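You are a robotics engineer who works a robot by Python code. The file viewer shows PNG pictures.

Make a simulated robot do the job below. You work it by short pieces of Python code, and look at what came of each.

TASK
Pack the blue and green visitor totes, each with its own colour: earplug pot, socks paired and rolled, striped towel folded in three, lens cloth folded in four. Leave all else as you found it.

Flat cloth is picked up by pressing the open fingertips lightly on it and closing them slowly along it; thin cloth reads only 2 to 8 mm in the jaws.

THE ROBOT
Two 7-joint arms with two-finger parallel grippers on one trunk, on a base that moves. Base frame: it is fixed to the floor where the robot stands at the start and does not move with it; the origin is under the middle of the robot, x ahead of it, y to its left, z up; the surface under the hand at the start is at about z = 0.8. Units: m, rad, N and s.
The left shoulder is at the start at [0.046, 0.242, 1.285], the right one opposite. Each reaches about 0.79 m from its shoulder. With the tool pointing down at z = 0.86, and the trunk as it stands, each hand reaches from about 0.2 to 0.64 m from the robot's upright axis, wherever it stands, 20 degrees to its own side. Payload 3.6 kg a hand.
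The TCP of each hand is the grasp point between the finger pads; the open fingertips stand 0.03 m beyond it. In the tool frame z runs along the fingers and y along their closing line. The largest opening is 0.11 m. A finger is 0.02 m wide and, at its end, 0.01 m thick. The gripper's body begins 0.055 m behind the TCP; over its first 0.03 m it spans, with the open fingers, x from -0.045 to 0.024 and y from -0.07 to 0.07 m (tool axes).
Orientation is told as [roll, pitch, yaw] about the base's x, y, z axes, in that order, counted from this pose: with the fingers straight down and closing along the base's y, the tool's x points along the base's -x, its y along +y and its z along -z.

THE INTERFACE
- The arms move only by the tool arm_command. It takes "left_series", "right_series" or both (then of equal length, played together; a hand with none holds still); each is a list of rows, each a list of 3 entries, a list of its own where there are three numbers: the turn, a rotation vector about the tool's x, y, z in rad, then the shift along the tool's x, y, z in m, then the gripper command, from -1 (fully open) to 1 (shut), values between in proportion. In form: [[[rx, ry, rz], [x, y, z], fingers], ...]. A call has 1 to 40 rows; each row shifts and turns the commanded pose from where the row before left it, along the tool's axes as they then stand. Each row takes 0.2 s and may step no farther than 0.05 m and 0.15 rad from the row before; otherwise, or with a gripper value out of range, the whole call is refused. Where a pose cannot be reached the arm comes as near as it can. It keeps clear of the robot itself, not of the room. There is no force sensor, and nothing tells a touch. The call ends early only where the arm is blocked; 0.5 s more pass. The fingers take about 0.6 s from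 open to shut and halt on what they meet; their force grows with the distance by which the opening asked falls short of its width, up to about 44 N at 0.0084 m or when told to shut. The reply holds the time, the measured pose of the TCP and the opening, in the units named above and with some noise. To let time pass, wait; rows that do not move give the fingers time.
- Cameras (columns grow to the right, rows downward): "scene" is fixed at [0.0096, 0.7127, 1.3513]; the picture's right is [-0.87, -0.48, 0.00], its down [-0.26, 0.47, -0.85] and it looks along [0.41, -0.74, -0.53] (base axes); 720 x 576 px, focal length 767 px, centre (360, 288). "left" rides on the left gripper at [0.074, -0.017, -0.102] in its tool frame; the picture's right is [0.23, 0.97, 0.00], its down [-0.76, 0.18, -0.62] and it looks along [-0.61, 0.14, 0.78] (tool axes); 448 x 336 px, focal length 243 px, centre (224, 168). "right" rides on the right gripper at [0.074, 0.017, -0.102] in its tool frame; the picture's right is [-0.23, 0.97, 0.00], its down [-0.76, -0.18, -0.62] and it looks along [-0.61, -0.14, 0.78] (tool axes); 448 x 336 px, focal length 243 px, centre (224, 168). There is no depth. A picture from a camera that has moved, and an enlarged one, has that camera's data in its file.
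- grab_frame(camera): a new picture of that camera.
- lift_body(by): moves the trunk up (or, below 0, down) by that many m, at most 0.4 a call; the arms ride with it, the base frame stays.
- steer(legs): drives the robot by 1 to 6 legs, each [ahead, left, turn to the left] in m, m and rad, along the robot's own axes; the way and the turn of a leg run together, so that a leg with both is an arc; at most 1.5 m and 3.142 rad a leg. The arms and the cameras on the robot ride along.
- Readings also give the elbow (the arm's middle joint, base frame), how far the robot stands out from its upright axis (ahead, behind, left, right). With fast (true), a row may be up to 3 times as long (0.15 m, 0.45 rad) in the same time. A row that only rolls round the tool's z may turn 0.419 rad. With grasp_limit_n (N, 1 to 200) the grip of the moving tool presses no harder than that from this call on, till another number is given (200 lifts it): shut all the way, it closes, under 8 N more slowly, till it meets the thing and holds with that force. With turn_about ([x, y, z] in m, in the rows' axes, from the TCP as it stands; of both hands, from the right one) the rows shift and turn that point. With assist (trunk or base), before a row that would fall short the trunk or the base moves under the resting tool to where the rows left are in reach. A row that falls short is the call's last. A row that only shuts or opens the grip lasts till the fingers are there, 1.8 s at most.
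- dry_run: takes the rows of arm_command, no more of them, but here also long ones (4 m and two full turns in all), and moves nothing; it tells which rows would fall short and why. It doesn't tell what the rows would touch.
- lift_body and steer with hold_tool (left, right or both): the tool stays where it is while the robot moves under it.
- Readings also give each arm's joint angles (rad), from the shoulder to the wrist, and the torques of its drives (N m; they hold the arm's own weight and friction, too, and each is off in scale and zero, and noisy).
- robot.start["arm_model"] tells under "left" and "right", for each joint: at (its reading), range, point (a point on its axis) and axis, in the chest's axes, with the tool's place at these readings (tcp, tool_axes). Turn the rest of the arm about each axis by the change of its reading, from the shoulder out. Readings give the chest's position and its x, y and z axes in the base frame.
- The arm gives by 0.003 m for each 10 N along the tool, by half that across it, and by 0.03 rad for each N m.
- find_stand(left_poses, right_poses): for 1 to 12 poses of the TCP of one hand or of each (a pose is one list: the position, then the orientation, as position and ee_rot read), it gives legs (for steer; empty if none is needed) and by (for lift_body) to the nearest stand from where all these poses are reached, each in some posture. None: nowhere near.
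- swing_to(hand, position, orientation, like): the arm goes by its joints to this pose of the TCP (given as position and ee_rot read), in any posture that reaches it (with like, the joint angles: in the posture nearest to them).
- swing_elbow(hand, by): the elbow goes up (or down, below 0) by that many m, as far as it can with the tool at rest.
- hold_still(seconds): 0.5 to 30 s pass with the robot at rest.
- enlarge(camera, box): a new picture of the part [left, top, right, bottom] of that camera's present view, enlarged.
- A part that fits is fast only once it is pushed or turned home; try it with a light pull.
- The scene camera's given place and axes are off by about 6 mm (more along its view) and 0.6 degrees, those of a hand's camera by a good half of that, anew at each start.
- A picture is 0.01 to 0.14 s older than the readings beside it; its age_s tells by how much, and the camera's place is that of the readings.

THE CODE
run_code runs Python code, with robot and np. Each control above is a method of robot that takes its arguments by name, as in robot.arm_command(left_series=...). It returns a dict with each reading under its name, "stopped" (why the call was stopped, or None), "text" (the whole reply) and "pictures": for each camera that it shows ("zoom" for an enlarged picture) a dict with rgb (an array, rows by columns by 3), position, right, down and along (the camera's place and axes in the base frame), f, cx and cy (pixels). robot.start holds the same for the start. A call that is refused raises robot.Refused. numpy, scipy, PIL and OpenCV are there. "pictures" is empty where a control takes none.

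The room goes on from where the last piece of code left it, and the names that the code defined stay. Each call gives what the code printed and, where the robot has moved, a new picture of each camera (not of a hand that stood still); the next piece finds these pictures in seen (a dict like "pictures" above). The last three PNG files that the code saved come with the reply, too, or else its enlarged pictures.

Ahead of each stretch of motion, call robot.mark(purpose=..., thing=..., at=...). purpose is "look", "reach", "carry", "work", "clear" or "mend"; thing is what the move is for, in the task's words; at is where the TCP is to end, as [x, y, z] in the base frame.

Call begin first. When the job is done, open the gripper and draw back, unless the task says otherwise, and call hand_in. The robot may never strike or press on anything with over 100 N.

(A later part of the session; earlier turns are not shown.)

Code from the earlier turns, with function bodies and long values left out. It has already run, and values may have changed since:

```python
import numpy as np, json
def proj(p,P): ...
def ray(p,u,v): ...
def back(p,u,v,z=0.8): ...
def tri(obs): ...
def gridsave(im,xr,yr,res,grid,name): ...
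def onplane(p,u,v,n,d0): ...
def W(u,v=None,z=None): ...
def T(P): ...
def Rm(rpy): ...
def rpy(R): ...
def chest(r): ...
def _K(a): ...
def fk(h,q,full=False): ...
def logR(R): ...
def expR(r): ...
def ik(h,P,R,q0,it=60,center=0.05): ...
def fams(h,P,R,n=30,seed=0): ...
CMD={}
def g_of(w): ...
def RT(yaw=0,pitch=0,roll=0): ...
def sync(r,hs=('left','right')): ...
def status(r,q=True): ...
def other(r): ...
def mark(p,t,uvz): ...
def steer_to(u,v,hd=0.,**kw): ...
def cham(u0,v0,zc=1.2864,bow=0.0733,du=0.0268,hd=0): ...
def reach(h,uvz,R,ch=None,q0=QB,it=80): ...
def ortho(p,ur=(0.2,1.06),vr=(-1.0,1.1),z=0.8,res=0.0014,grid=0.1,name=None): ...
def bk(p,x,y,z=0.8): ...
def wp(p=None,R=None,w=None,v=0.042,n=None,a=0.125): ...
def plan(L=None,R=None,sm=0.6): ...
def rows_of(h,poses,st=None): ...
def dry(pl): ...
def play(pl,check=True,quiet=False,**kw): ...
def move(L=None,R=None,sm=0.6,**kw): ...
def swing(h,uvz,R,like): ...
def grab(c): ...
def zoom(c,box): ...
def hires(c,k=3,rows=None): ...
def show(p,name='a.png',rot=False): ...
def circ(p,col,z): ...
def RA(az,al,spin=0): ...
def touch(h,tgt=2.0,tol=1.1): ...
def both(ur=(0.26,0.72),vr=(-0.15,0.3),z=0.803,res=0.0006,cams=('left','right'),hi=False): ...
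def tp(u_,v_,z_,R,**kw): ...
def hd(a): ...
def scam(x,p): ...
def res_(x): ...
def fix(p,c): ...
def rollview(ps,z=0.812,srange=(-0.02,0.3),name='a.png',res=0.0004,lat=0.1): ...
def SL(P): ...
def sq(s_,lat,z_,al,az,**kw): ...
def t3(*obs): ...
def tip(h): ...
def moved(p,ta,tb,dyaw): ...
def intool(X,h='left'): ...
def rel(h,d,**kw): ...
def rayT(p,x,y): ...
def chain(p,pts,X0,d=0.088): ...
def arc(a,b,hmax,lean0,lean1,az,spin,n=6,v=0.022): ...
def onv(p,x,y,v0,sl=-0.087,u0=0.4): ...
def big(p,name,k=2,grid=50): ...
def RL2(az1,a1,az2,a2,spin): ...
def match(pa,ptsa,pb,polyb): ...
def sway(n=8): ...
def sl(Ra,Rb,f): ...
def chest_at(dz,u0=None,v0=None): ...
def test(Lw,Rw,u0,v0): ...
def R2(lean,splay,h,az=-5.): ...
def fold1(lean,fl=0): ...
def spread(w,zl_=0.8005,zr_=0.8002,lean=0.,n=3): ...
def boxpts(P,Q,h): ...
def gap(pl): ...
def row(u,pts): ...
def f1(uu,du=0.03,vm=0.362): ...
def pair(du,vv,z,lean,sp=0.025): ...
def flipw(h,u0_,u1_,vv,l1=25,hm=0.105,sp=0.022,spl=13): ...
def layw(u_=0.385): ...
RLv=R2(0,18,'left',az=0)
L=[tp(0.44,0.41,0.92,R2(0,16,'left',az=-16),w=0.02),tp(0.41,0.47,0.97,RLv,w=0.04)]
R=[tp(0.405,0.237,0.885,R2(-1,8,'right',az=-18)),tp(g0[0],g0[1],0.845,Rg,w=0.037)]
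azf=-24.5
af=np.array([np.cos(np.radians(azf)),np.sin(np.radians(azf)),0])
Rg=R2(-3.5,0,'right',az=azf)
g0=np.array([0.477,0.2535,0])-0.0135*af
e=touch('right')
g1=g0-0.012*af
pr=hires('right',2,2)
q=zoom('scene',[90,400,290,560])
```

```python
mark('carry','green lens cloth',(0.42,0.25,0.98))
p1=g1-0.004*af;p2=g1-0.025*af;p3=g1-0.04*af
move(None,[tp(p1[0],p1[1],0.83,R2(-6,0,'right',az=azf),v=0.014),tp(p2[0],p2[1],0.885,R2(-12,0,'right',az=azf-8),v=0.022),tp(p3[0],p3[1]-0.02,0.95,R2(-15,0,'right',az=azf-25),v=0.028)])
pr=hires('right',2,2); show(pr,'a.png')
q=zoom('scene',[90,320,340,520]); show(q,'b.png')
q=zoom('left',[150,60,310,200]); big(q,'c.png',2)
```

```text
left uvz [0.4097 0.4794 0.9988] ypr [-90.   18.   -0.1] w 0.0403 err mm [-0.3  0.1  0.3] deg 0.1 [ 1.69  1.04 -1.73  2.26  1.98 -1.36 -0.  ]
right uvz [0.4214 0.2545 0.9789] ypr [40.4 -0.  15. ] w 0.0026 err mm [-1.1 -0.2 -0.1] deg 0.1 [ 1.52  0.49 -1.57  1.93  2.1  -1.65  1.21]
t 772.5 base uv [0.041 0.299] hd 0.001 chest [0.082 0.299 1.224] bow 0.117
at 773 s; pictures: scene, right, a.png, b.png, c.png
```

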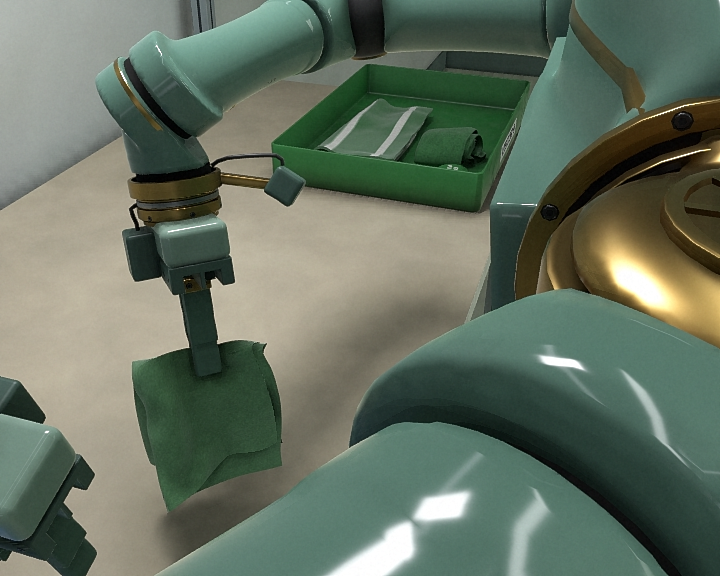

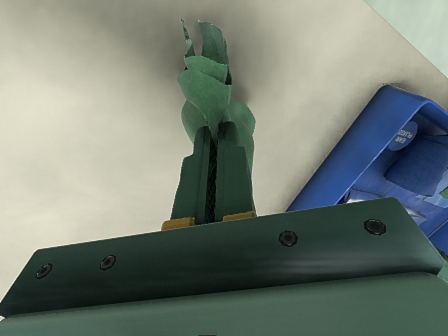

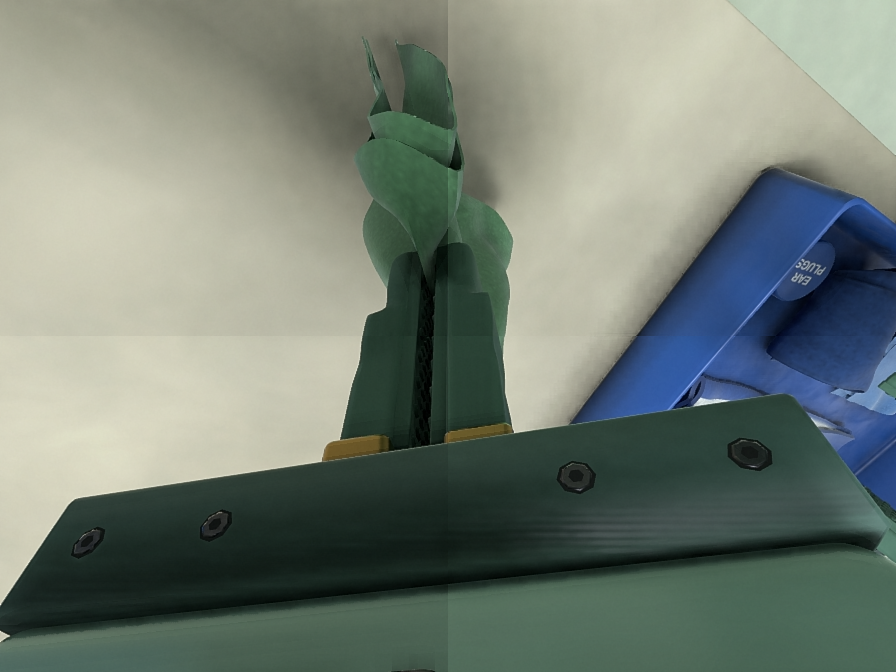

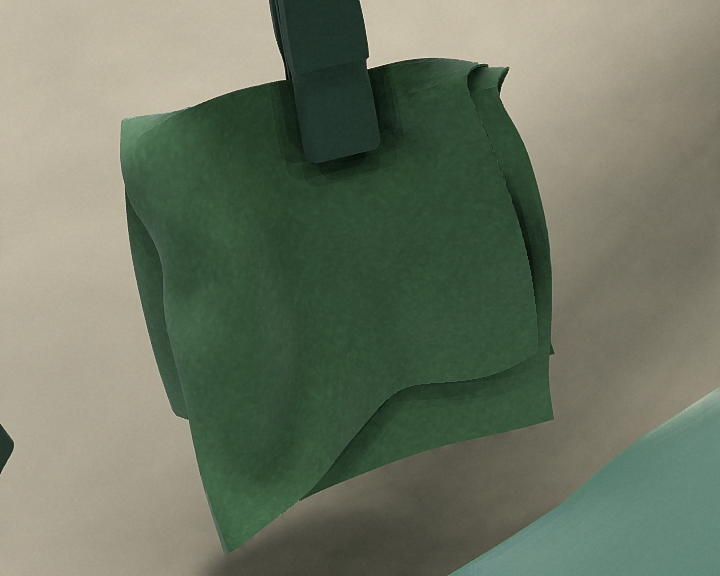

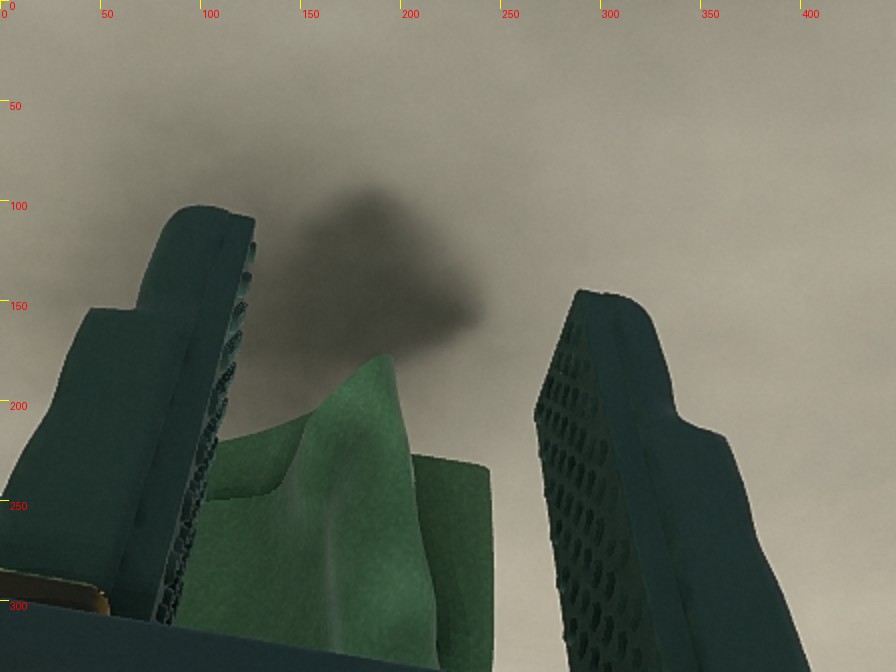

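```python
mark('carry','green lens cloth',(0.385,-0.71,1.05))
move(None,[tp(0.395,0.20,1.0,R2(-18,0,'right',az=-72)),tp(0.385,0.15,1.025,RA(90,20,0))])
steer_to(0.035,-0.55)
pr=hires('right',2,2); show(pr,'a.png')
ortho(pr,(0.26,0.70),(-0.95,-0.55),z=0.804,res=0.0005,grid=0.05,name='b.png')
pl_=hires('left',2,2); show(pl_,'c.png')
```

```text
left uvz [0.4097 0.4792 0.9988] ypr [-90.   18.   -0.1] w 0.0403 err mm [-0.3 -0.1  0.3] deg 0.1 [ 1.69  1.04 -1.73  2.26  1.98 -1.36 -0.  ]
right uvz [0.3836 0.1393 1.0527] ypr [ 0.   0.1 20.3] w 0.0026 err mm [-1.4 -0.5 -0.5] deg 0.4 [ 1.68  1.04 -1.52  2.37  2.12 -1.49  1.74]
t 774.9 base uv [0.041 0.299] hd 0.001 chest [0.082 0.299 1.224] bow 0.117
left uvz [ 0.4062 -0.3535  0.9987] ypr [-89.4  18.   -0.1] w 0.0403 err mm [0. 0. 0.] deg 0.0 [ 1.69  1.04 -1.73  2.26  1.98 -1.36 -0.  ]
right uvz [ 0.3827 -0.6937  1.0527] ypr [ 0.2  0.1 20.1] w 0.0026 err mm [0. 0. 0.] deg 0.0 [ 1.68  1.04 -1.52  2.37  2.12 -1.5   1.76]
t 780.1 base uv [ 0.041 -0.537] hd 0.013 chest [ 0.08  -0.537  1.224] bow 0.117
at 781 s; pictures: scene, right, left, a.png, b.png, c.png
```

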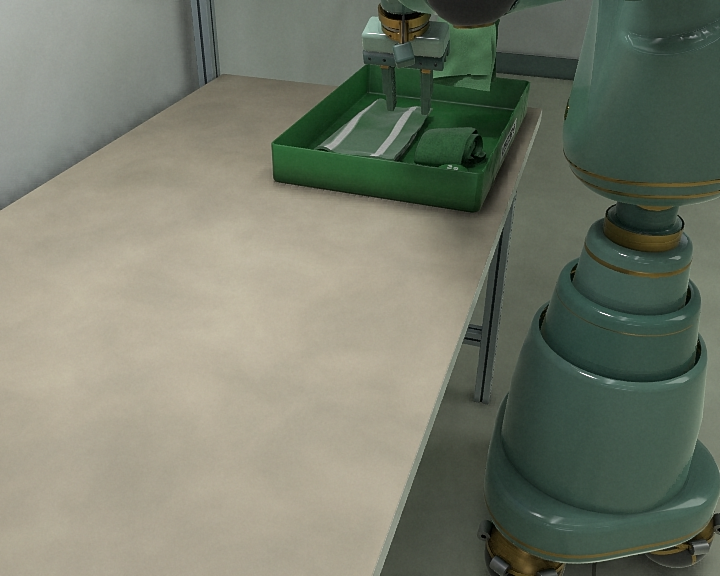

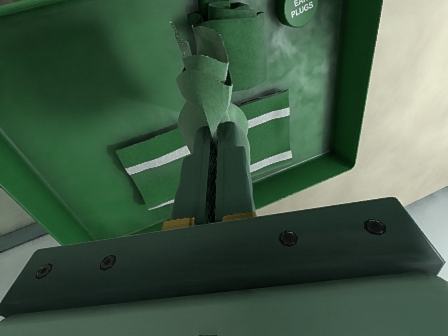

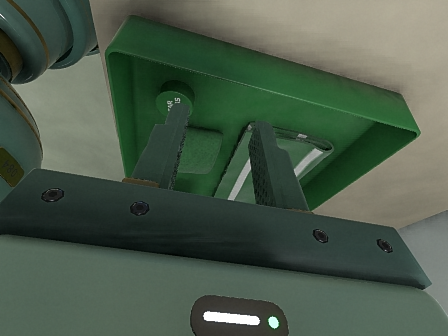

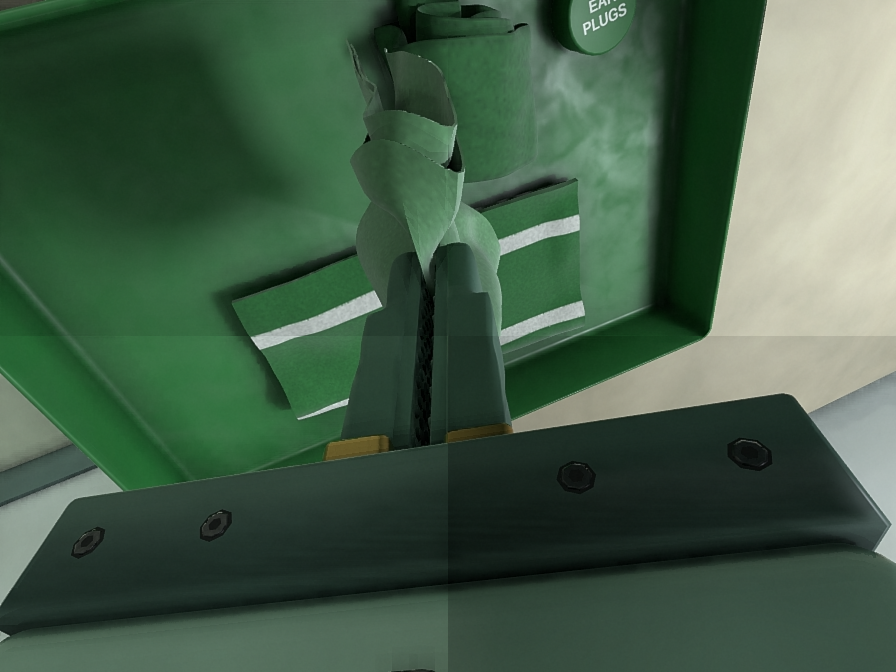

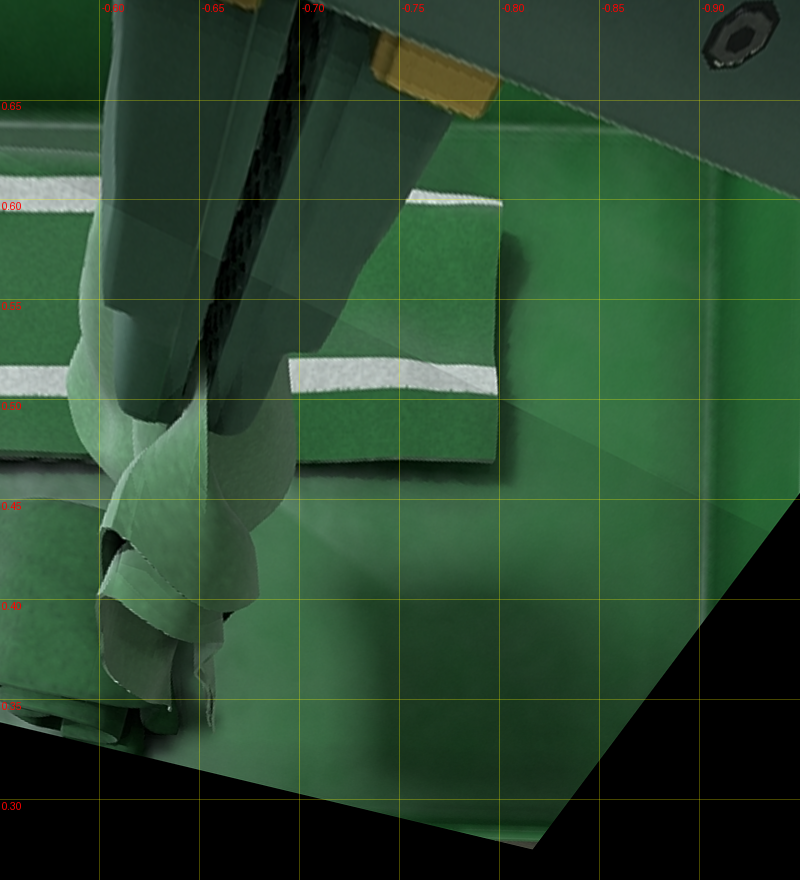

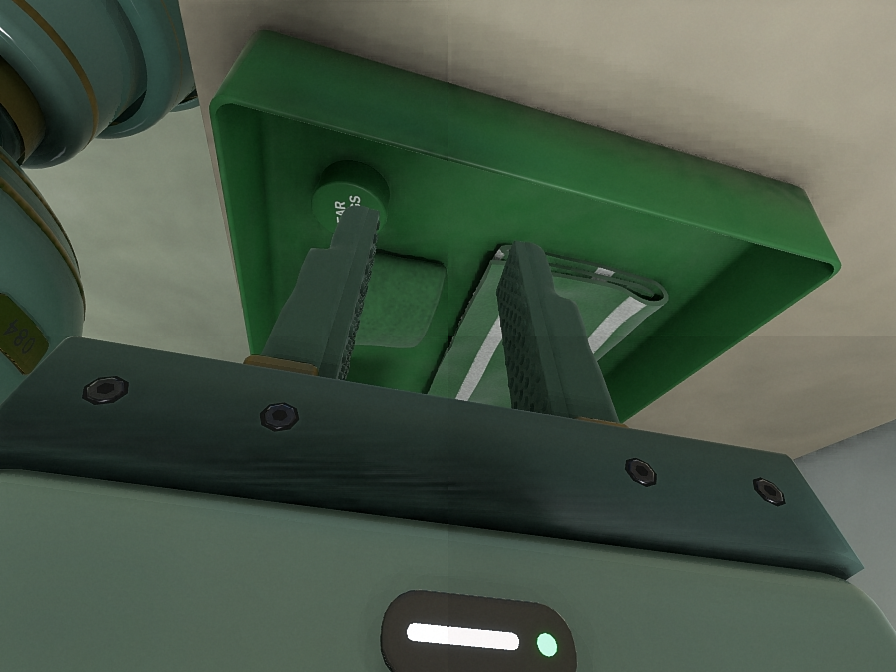

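```python
u_=0.381
P=[(-0.705,0.97,32,0.03),(-0.705,0.925,40,0.025),(-0.712,0.90,40,0.018),(-0.735,0.878,38,0.018),(-0.77,0.853,29,0.018),(-0.792,0.83,20,0.016),(-0.802,0.8155,13,0.012)]
R=[tp(u_,v_,z_,RA(90,l,0),v=s) for v_,z_,l,s in P]
pl=plan(None,R)
pts=np.concatenate([np.array([T(x) for x in boxpts(p[0],p[1],'right')])[20:] for p in pl['right']])
m=(pts[:,1]<-0.885)|(pts[:,0]<0.31);print('min z over walls',pts[m,2].min(),'gap',gap(plan([None]*len(R),R)).min())
if pts[m,2].min()>0.879:
    mark('carry','green lens cloth',(u_,-0.809,0.845))
    play(pl)
    pr=hires('right',2,2); show(pr,'a.png')
    q=zoom('scene',[400,60,550,180]); show(q,'b.png')
```

```text
min z over walls 0.8825748817026744 gap 0.271
left uvz [ 0.406  -0.3539  0.9989] ypr [-89.4  18.    0. ] w 0.0403 err mm [-0.2 -0.4  0.2] deg 0.1 [ 1.69  1.04 -1.73  2.26  1.98 -1.36 -0.  ]
right uvz [ 0.3814 -0.8088  0.8452] ypr [ 0.2  0.2 13. ] w 0.0026 err mm [ 0.4 -0.1  0.5] deg 0.3 [ 1.13  1.22 -1.63  2.12  1.54 -1.18  1.27]
t 784.5 base uv [ 0.041 -0.537] hd 0.013 chest [ 0.08  -0.538  1.224] bow 0.116
at 784 s; pictures: scene, right, a.png, b.png
```

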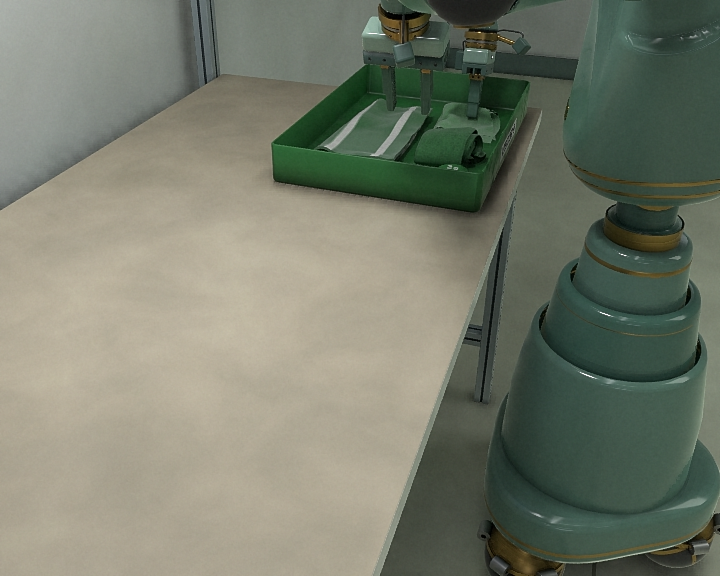

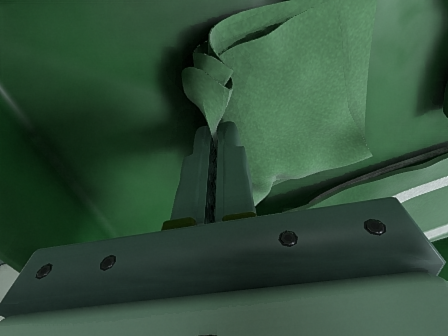

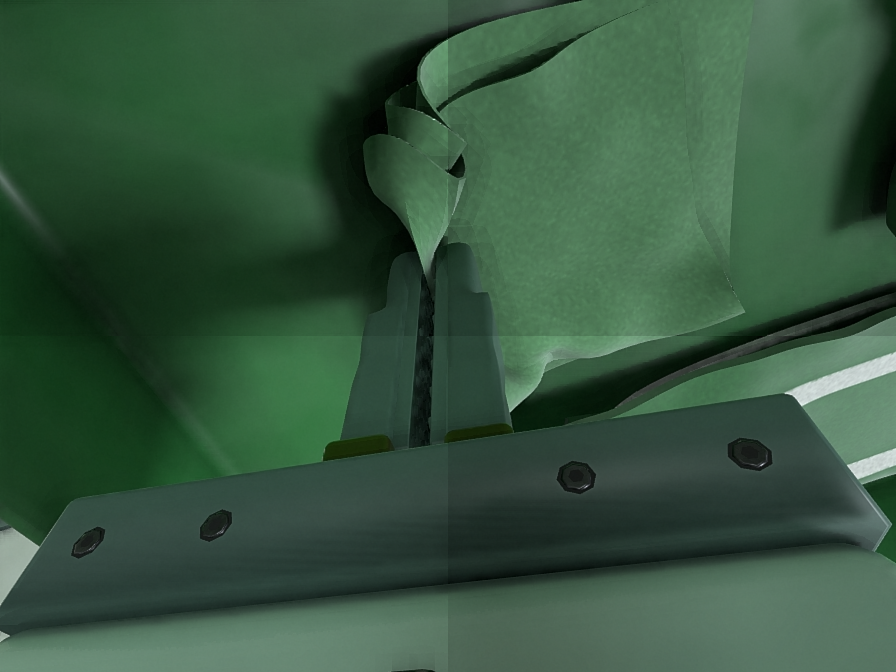

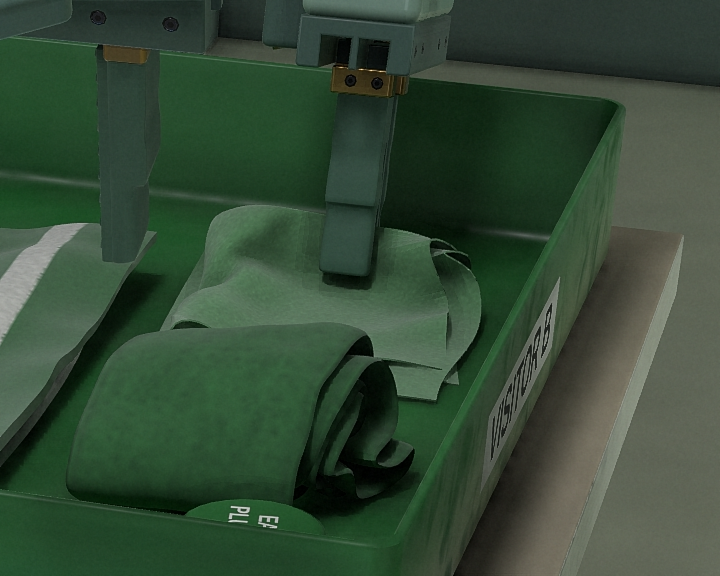

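```python
R=[wp(w=0.026,n=4),wp(n=1),tp(u_,-0.818,0.824,RA(90,11,0),v=0.008),tp(u_,-0.83,0.85,RA(90,8,0),v=0.015),tp(0.385,-0.80,0.91,RT(0),w=0.05,v=0.03)]
pl=plan(None,R)
pts=np.concatenate([np.array([T(x) for x in boxpts(p[0],p[1],'right')])[20:] for p in pl['right']])
m=(pts[:,1]<-0.885)|(pts[:,0]<0.31);print('min z over walls',pts[m,2].min())
if pts[m,2].min()>0.879:
    mark('clear','green lens cloth',(0.385,-0.80,0.94))
    play(pl)
    pr=hires('right',3,2); show(pr,'a.png')
    q=zoom('scene',[400,60,550,180]); show(q,'b.png')
    ortho(pr,(0.28,0.52),(-0.92,-0.62),z=0.808,res=0.0004,grid=0.02,name='c.png')
```

```text
min z over walls 0.8825748817026744
left uvz [ 0.4061 -0.354   0.9988] ypr [-89.4  18.   -0.1] w 0.0403 err mm [-0.1 -0.5  0.1] deg 0.0 [ 1.69  1.04 -1.73  2.26  1.98 -1.36  0.  ]
right uvz [ 0.3846 -0.8016  0.9402] ypr [-0.1  0.1 -0.1] w 0.0499 err mm [-0.4 -1.6  0.2] deg 0.2 [ 1.45  1.16 -1.65  2.31  1.81 -1.7   1.7 ]
t 787.7 base uv [ 0.041 -0.537] hd 0.013 chest [ 0.08  -0.538  1.224] bow 0.117
at 788 s; pictures: scene, right, a.png, b.png, c.png
```

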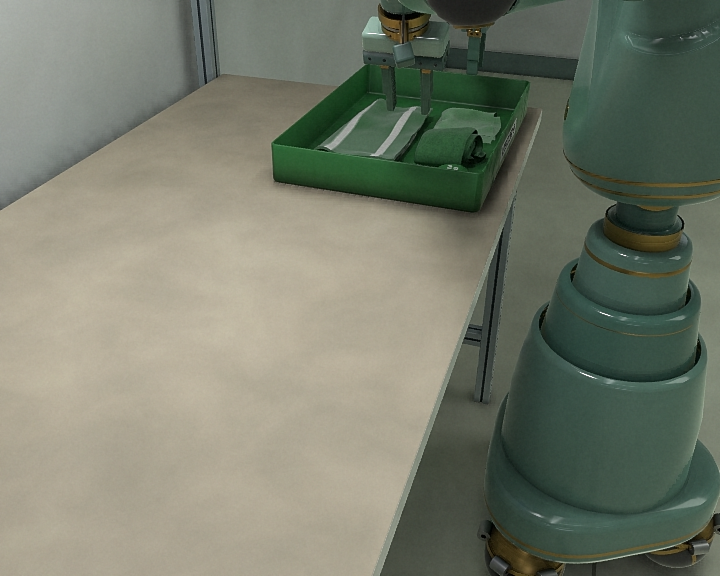

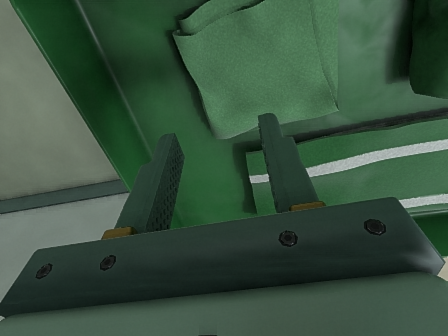

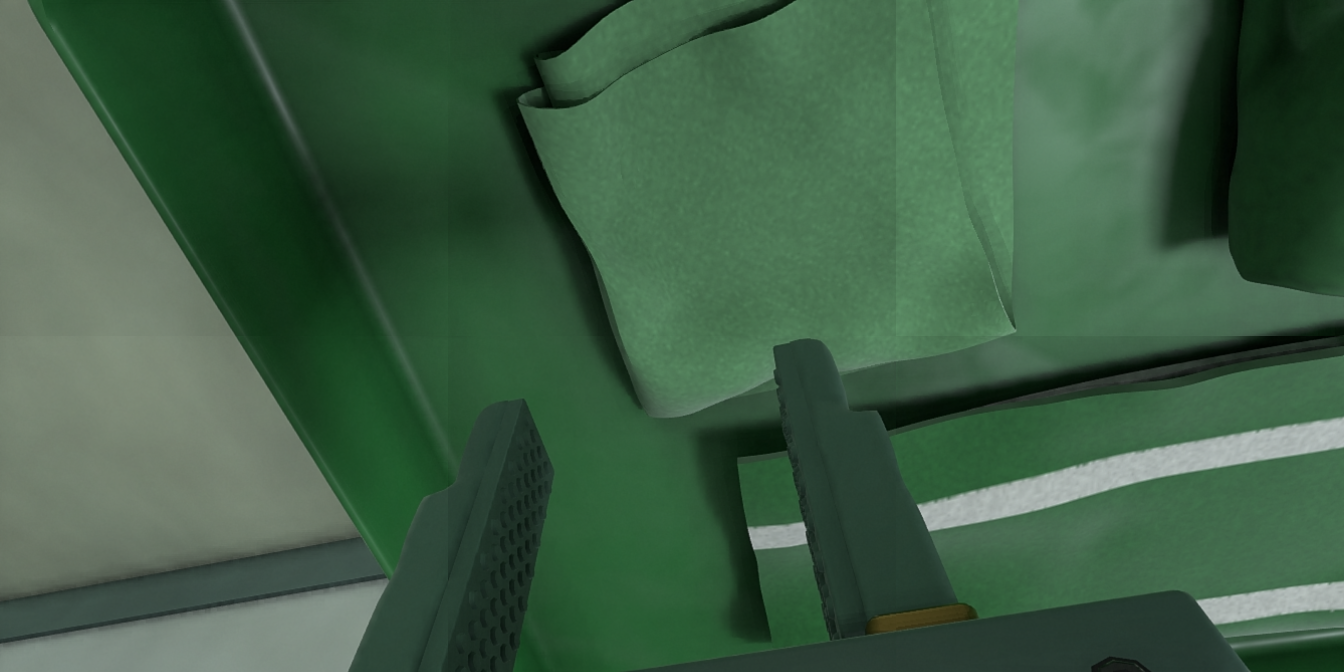

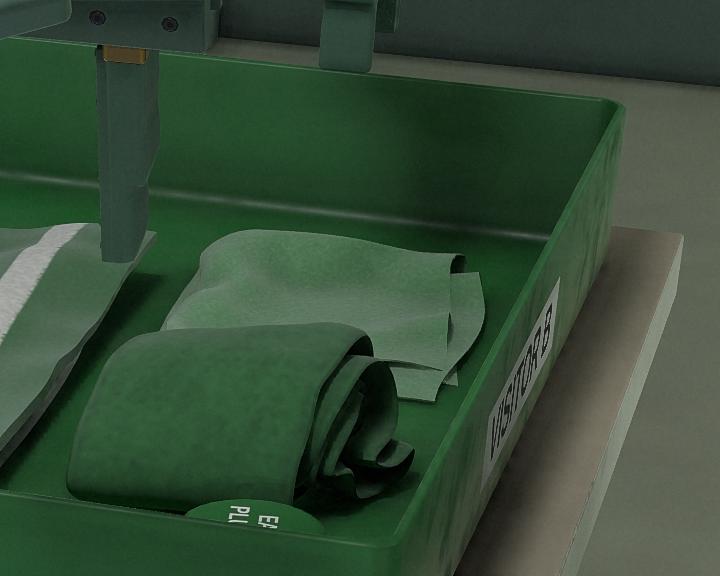

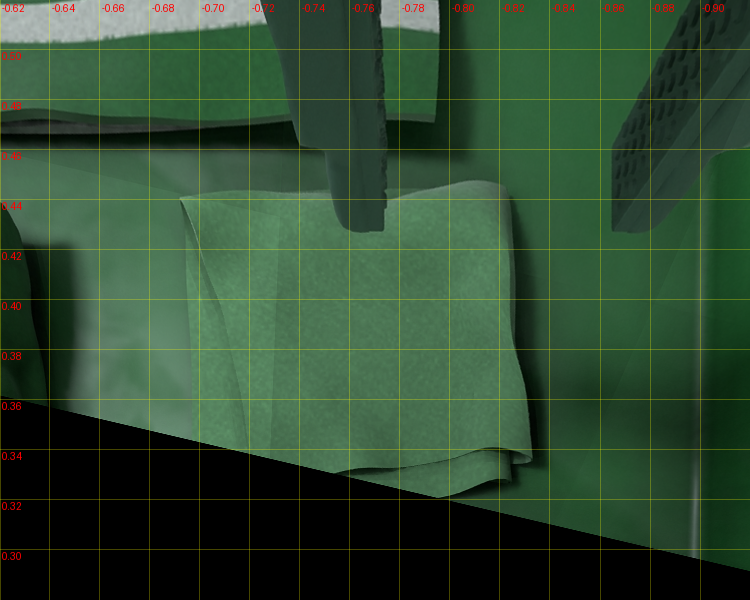

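```python
q=zoom('scene',[310,80,450,192]); show(q,'a.png')
q=zoom('right',[220,110,448,240]); big(q,'b.png',2)
q=zoom('left',[200,100,350,215]); big(q,'c.png',2)
```

```text
at 788 s; pictures: a.png, b.png, c.png
```

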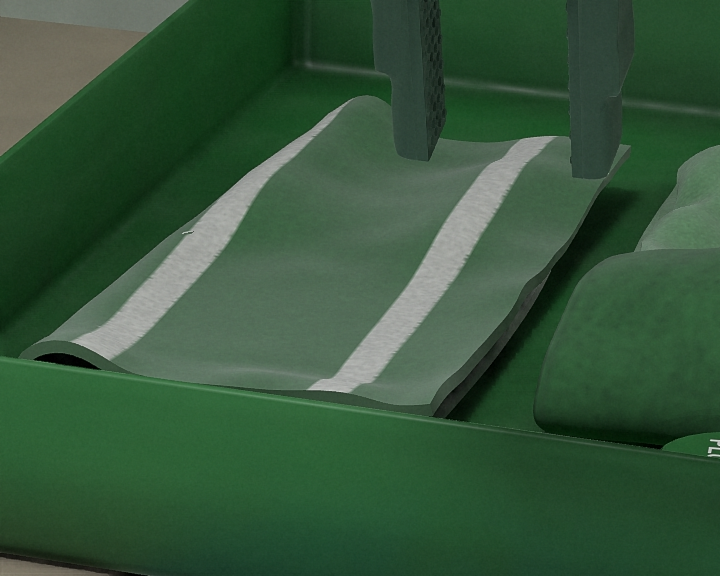

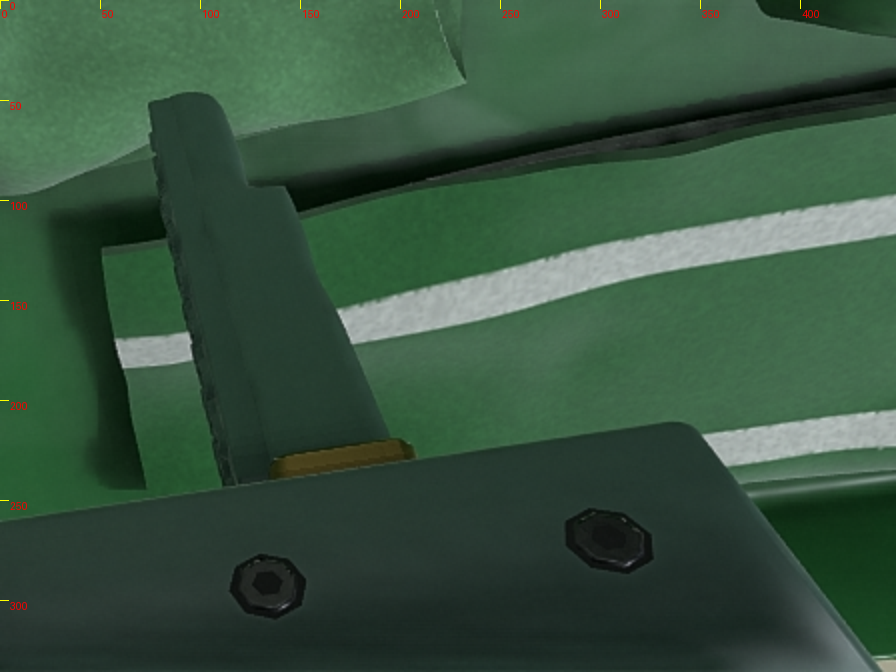

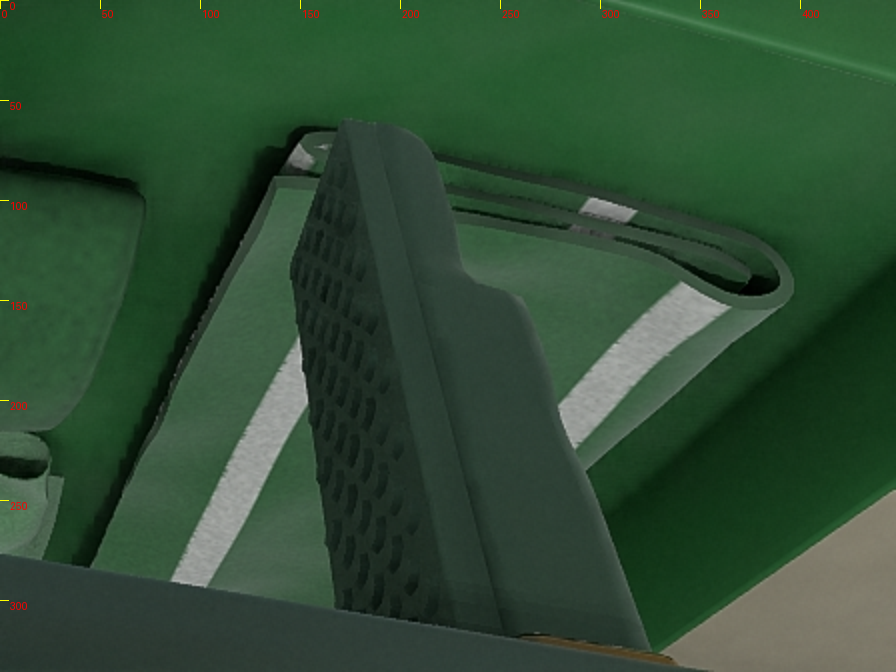

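```python
mark('look','green striped towel',(0.52,-0.875,0.955))
move(None,[tp(0.44,-0.82,0.935,R2(0,12,'right',az=-50)),tp(0.51,-0.86,0.93,R2(0,30,'right',az=-5),w=0.07)])
pr=hires('right',2,2); show(pr,'a.png')
q=zoom('right',[120,10,320,160]); big(q,'b.png',2)
```

```text
left uvz [ 0.4061 -0.354   0.9988] ypr [-89.4  18.   -0.1] w 0.0403 err mm [-0.1 -0.5  0.1] deg 0.0 [ 1.69  1.04 -1.73  2.26  1.98 -1.36 -0.  ]
right uvz [ 0.5084 -0.8756  0.9561] ypr [85.  30.1  0.1] w 0.0699 err mm [-0.3 -0.7  0.1] deg 0.1 [ 1.26  1.22 -1.34  1.64  2.3  -1.39 -0.8 ]
t 791.3 base uv [ 0.041 -0.537] hd 0.013 chest [ 0.08  -0.538  1.224] bow 0.117
at 791 s; pictures: scene, right, a.png, b.png
```

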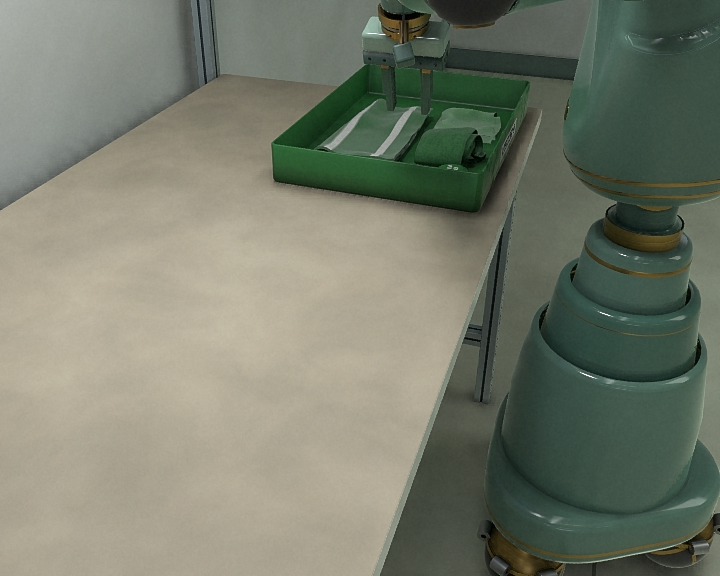

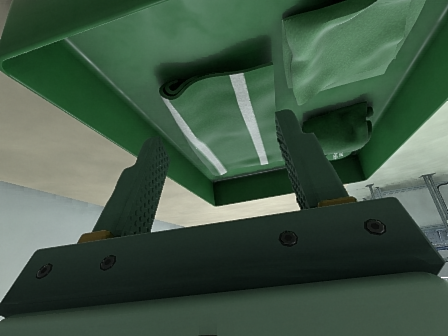

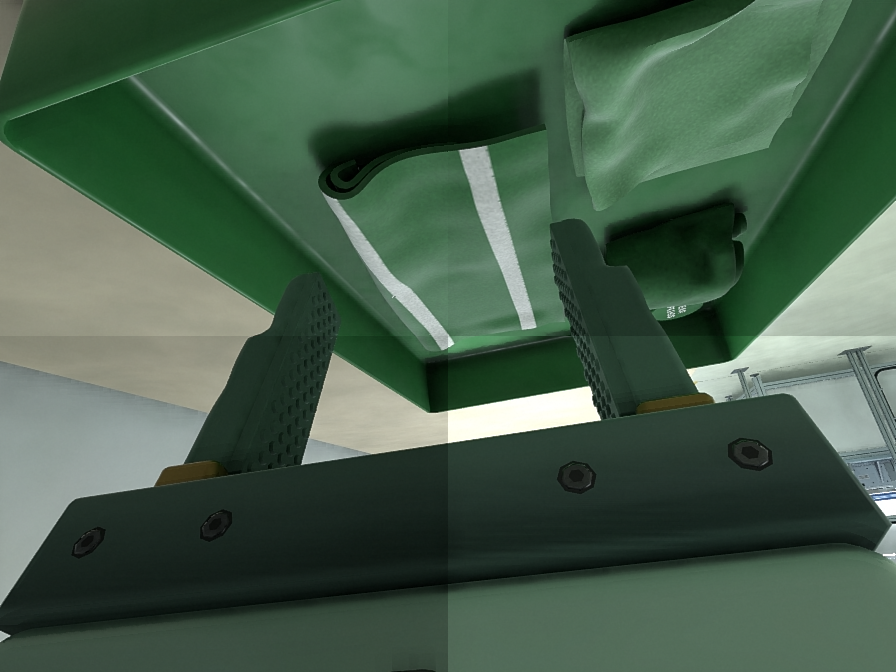

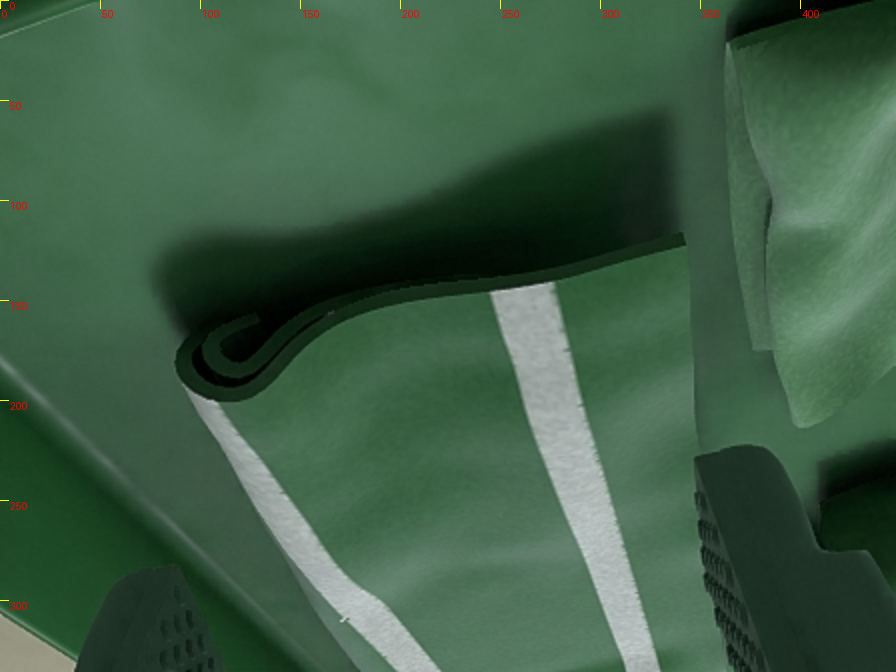

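```python
from PIL import Image
def bright(q,name,g=0.45,k=2):
    im=(np.clip(q['rgb']/255.,0,1)**g*255).astype('u1')
    Image.fromarray(im).resize((im.shape[1]*k,im.shape[0]*k),Image.BICUBIC).save(name)
q=zoom('right',[150,40,230,100]); bright(q,'a.png')
q=zoom('right',[205,30,285,90]); bright(q,'b.png')
pr=grab('right');ps=grab('scene')
qs=zoom('scene',[310,80,450,192])
print('near right top corner',t3((pr,273,63.5),(qs,630,146)))
print('far right loop top',t3((pr,170,99),(qs,365,96)))
q=zoom('scene',[385,95,445,143]); bright(q,'c.png',k=1)
```

```text
near right top corner (array([ 0.4617, -0.7884,  0.8212]), [[0.7, -0.4], [-2.0, -0.4]])
far right loop top (array([ 0.5733, -0.7931,  0.8297]), [[1.7, -1.6], [-5.2, -3.8]])
at 791 s; pictures: a.png, b.png, c.png
```

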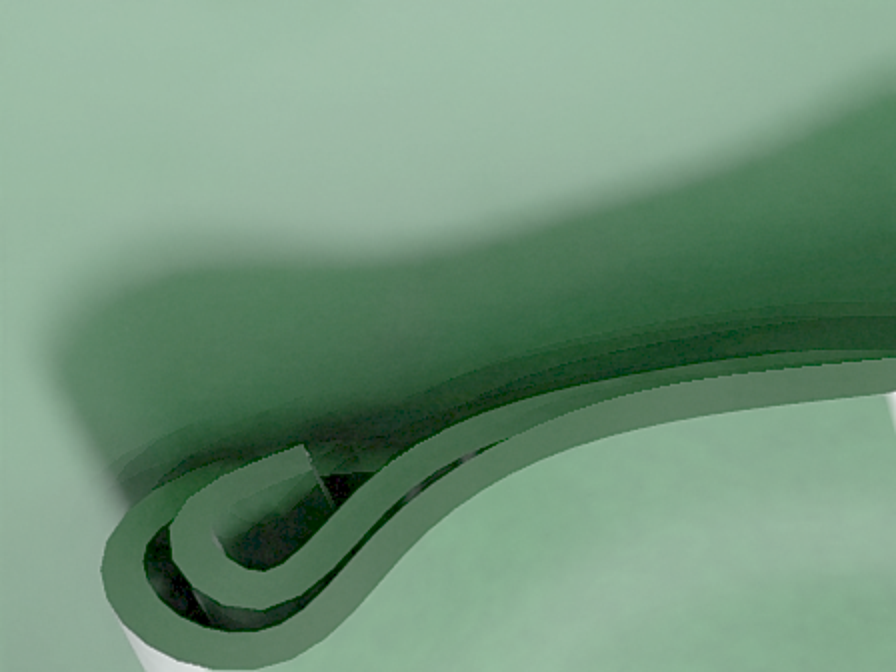

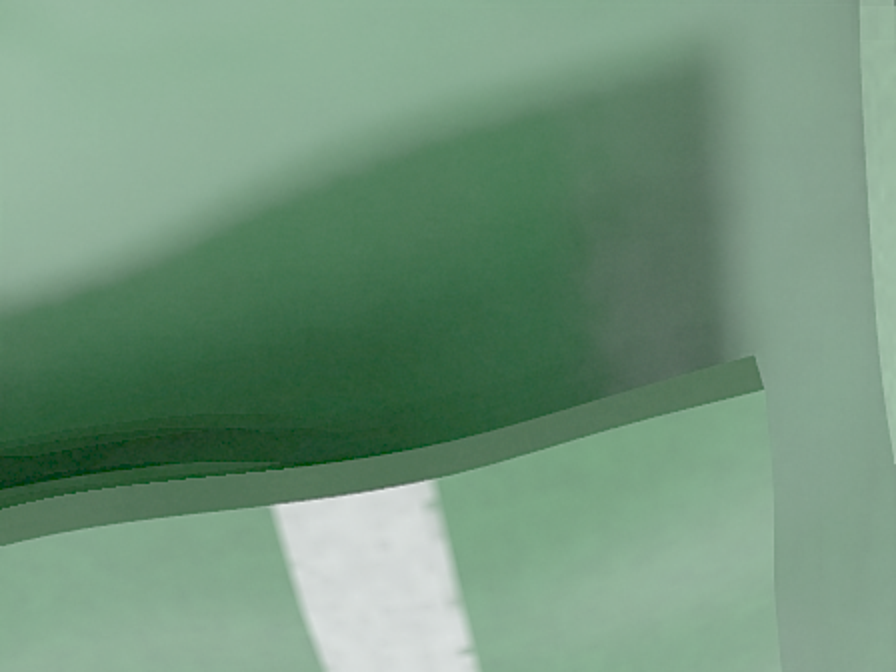

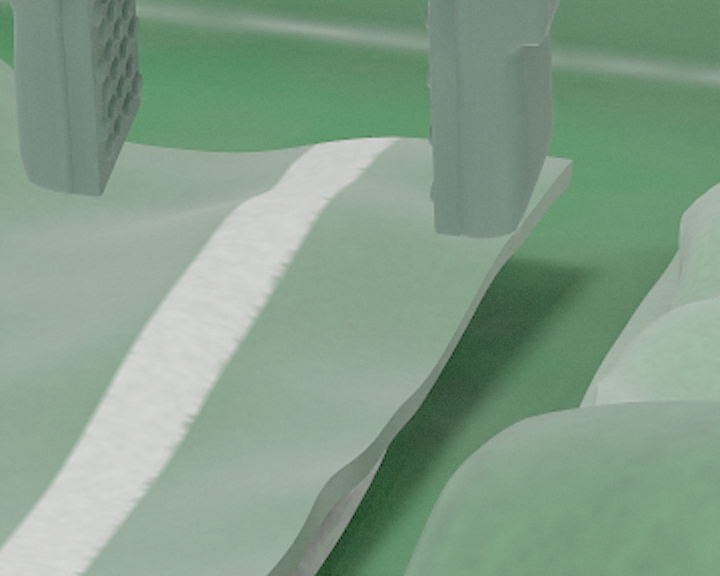

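```python
ps0=robot.start['pictures']['scene']
ortho(ps0,(0.2,1.06),(-1.0,0.7),z=0.803,res=0.0014,grid=0.1,name='a.png')
ortho(hires('right',2,2),(0.40,0.68),(-0.86,-0.46),z=0.817,res=0.0004,grid=0.02,name='b.png')
ortho(zoom('scene',[310,80,450,192]),(0.40,0.68),(-0.86,-0.46),z=0.817,res=0.0004,grid=0.02,name='c.png')
```

```text
at 791 s; pictures: a.png, b.png, c.png
```

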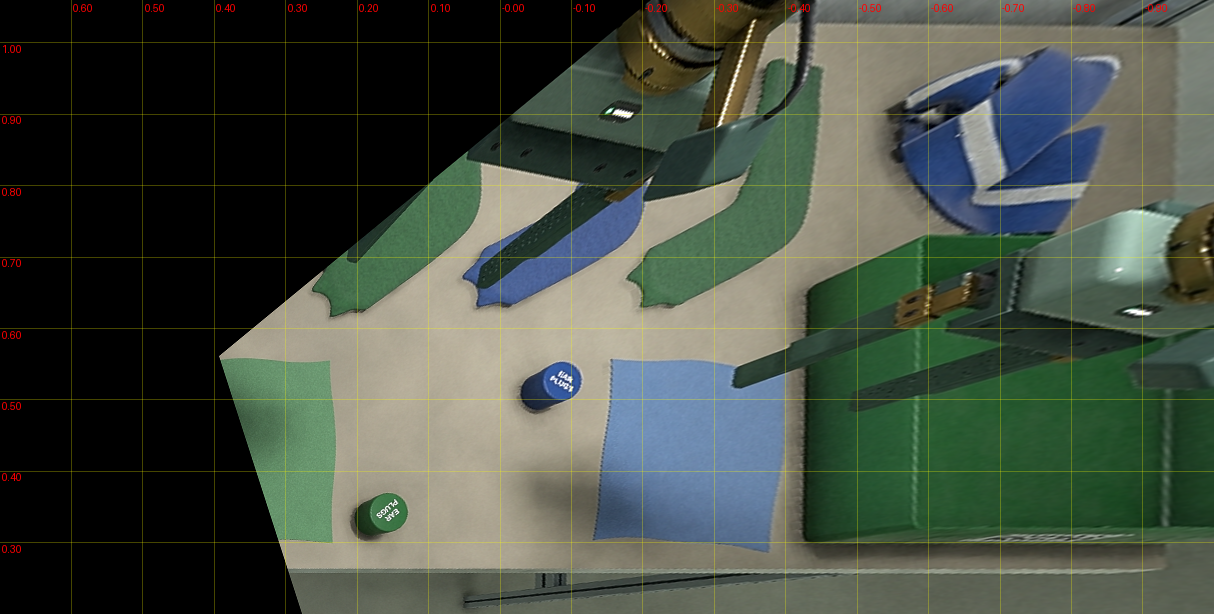

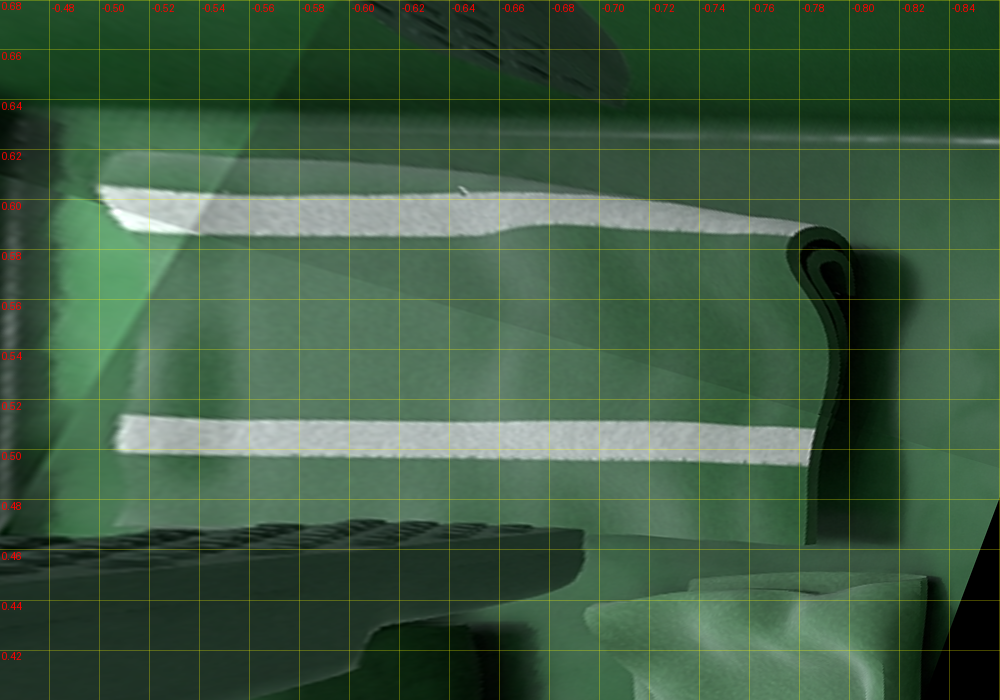

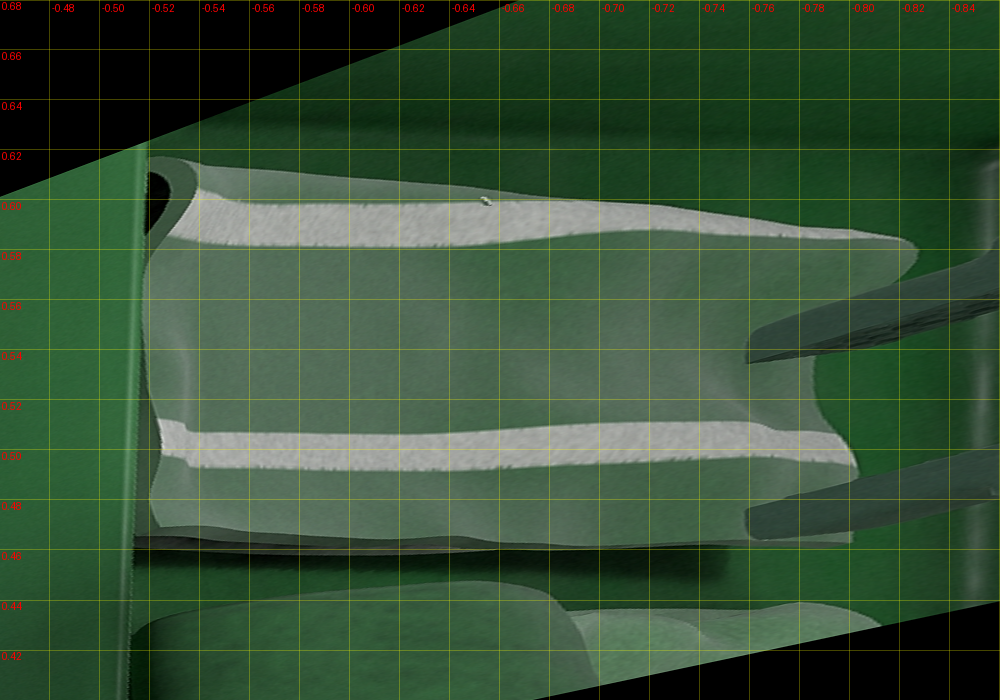

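```python
Rv=RA(22,35,22)
R=[tp(0.44,-0.84,0.93,sl(CMD['right'][1],Rv,0.55)),tp(0.362,-0.825,0.878,Rv,w=0.08)]
pl=plan(None,R);t=dry(pl);print(t)
pts=np.concatenate([np.array([T(x) for x in boxpts(p[0],p[1],'right')]) for p in pl['right']])
m=(pts[:,1]<-0.885)|(pts[:,0]<0.31);print('min z over walls',pts[m,2].min())
if 'short' not in t and pts[m,2].min()>0.885:
    mark('look','green striped towel',(0.346,-0.831,0.903))
    play(pl)
    pr=hires('right',2,2); show(pr,'a.png')
    q=zoom('right',[150,70,310,190]); bright(q,'b.png',g=0.55)
```

```text
right hand would fall short: row 11 (row 11: joint 4 at its end (1 is at the shoulder); short by 0.01 m and 0.052 rad; the last pose is in reach with the trunk moved by 0.05 m; with assist the robot looks for a place from which the rows are in reach)
min z over walls 0.9250026668180107
at 791 s; pictures: scene
```

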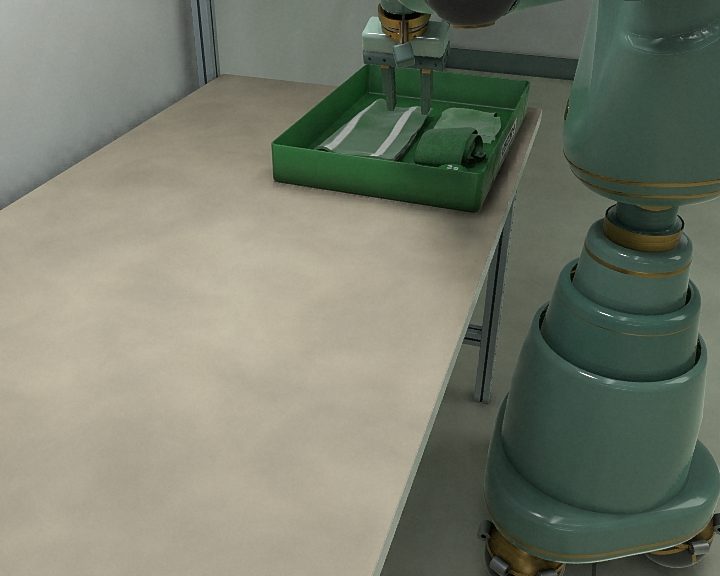

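```python
Rv=RA(28,32,28)
R=[tp(0.45,-0.84,0.925,sl(CMD['right'][1],Rv,0.55)),tp(0.375,-0.828,0.868,Rv,w=0.07)]
pl=plan(None,R);t=dry(pl);print(t)
pts=np.concatenate([np.array([T(x) for x in boxpts(p[0],p[1],'right')]) for p in pl['right']])
m=(pts[:,1]<-0.885)|(pts[:,0]<0.31);print('min z over walls',pts[m,2].min())
if 'short' not in t and pts[m,2].min()>0.885:
    mark('look','green striped towel',(0.361,-0.835,0.893))
    play(pl)
    pr=hires('right',2,2); show(pr,'a.png')
    q=zoom('right',[150,70,310,190]); bright(q,'b.png',g=0.55)
```

```text
every row is in reach
min z over walls 0.9229219722208555
left uvz [ 0.406  -0.354   0.9989] ypr [-89.4  18.    0. ] w 0.0403 err mm [-0.2 -0.5  0.2] deg 0.1 [ 1.69  1.04 -1.73  2.26  1.98 -1.36 -0.  ]
right uvz [ 0.3603 -0.8361  0.894 ] ypr [28.3 32.  -0.2] w 0.0699 err mm [-0.7 -0.7  0.6] deg 0.3 [ 0.9   1.56 -1.57  2.45  0.65 -0.8   1.08]
t 793.8 base uv [ 0.041 -0.537] hd 0.013 chest [ 0.08  -0.538  1.224] bow 0.117
at 794 s; pictures: scene, right, a.png, b.png
```

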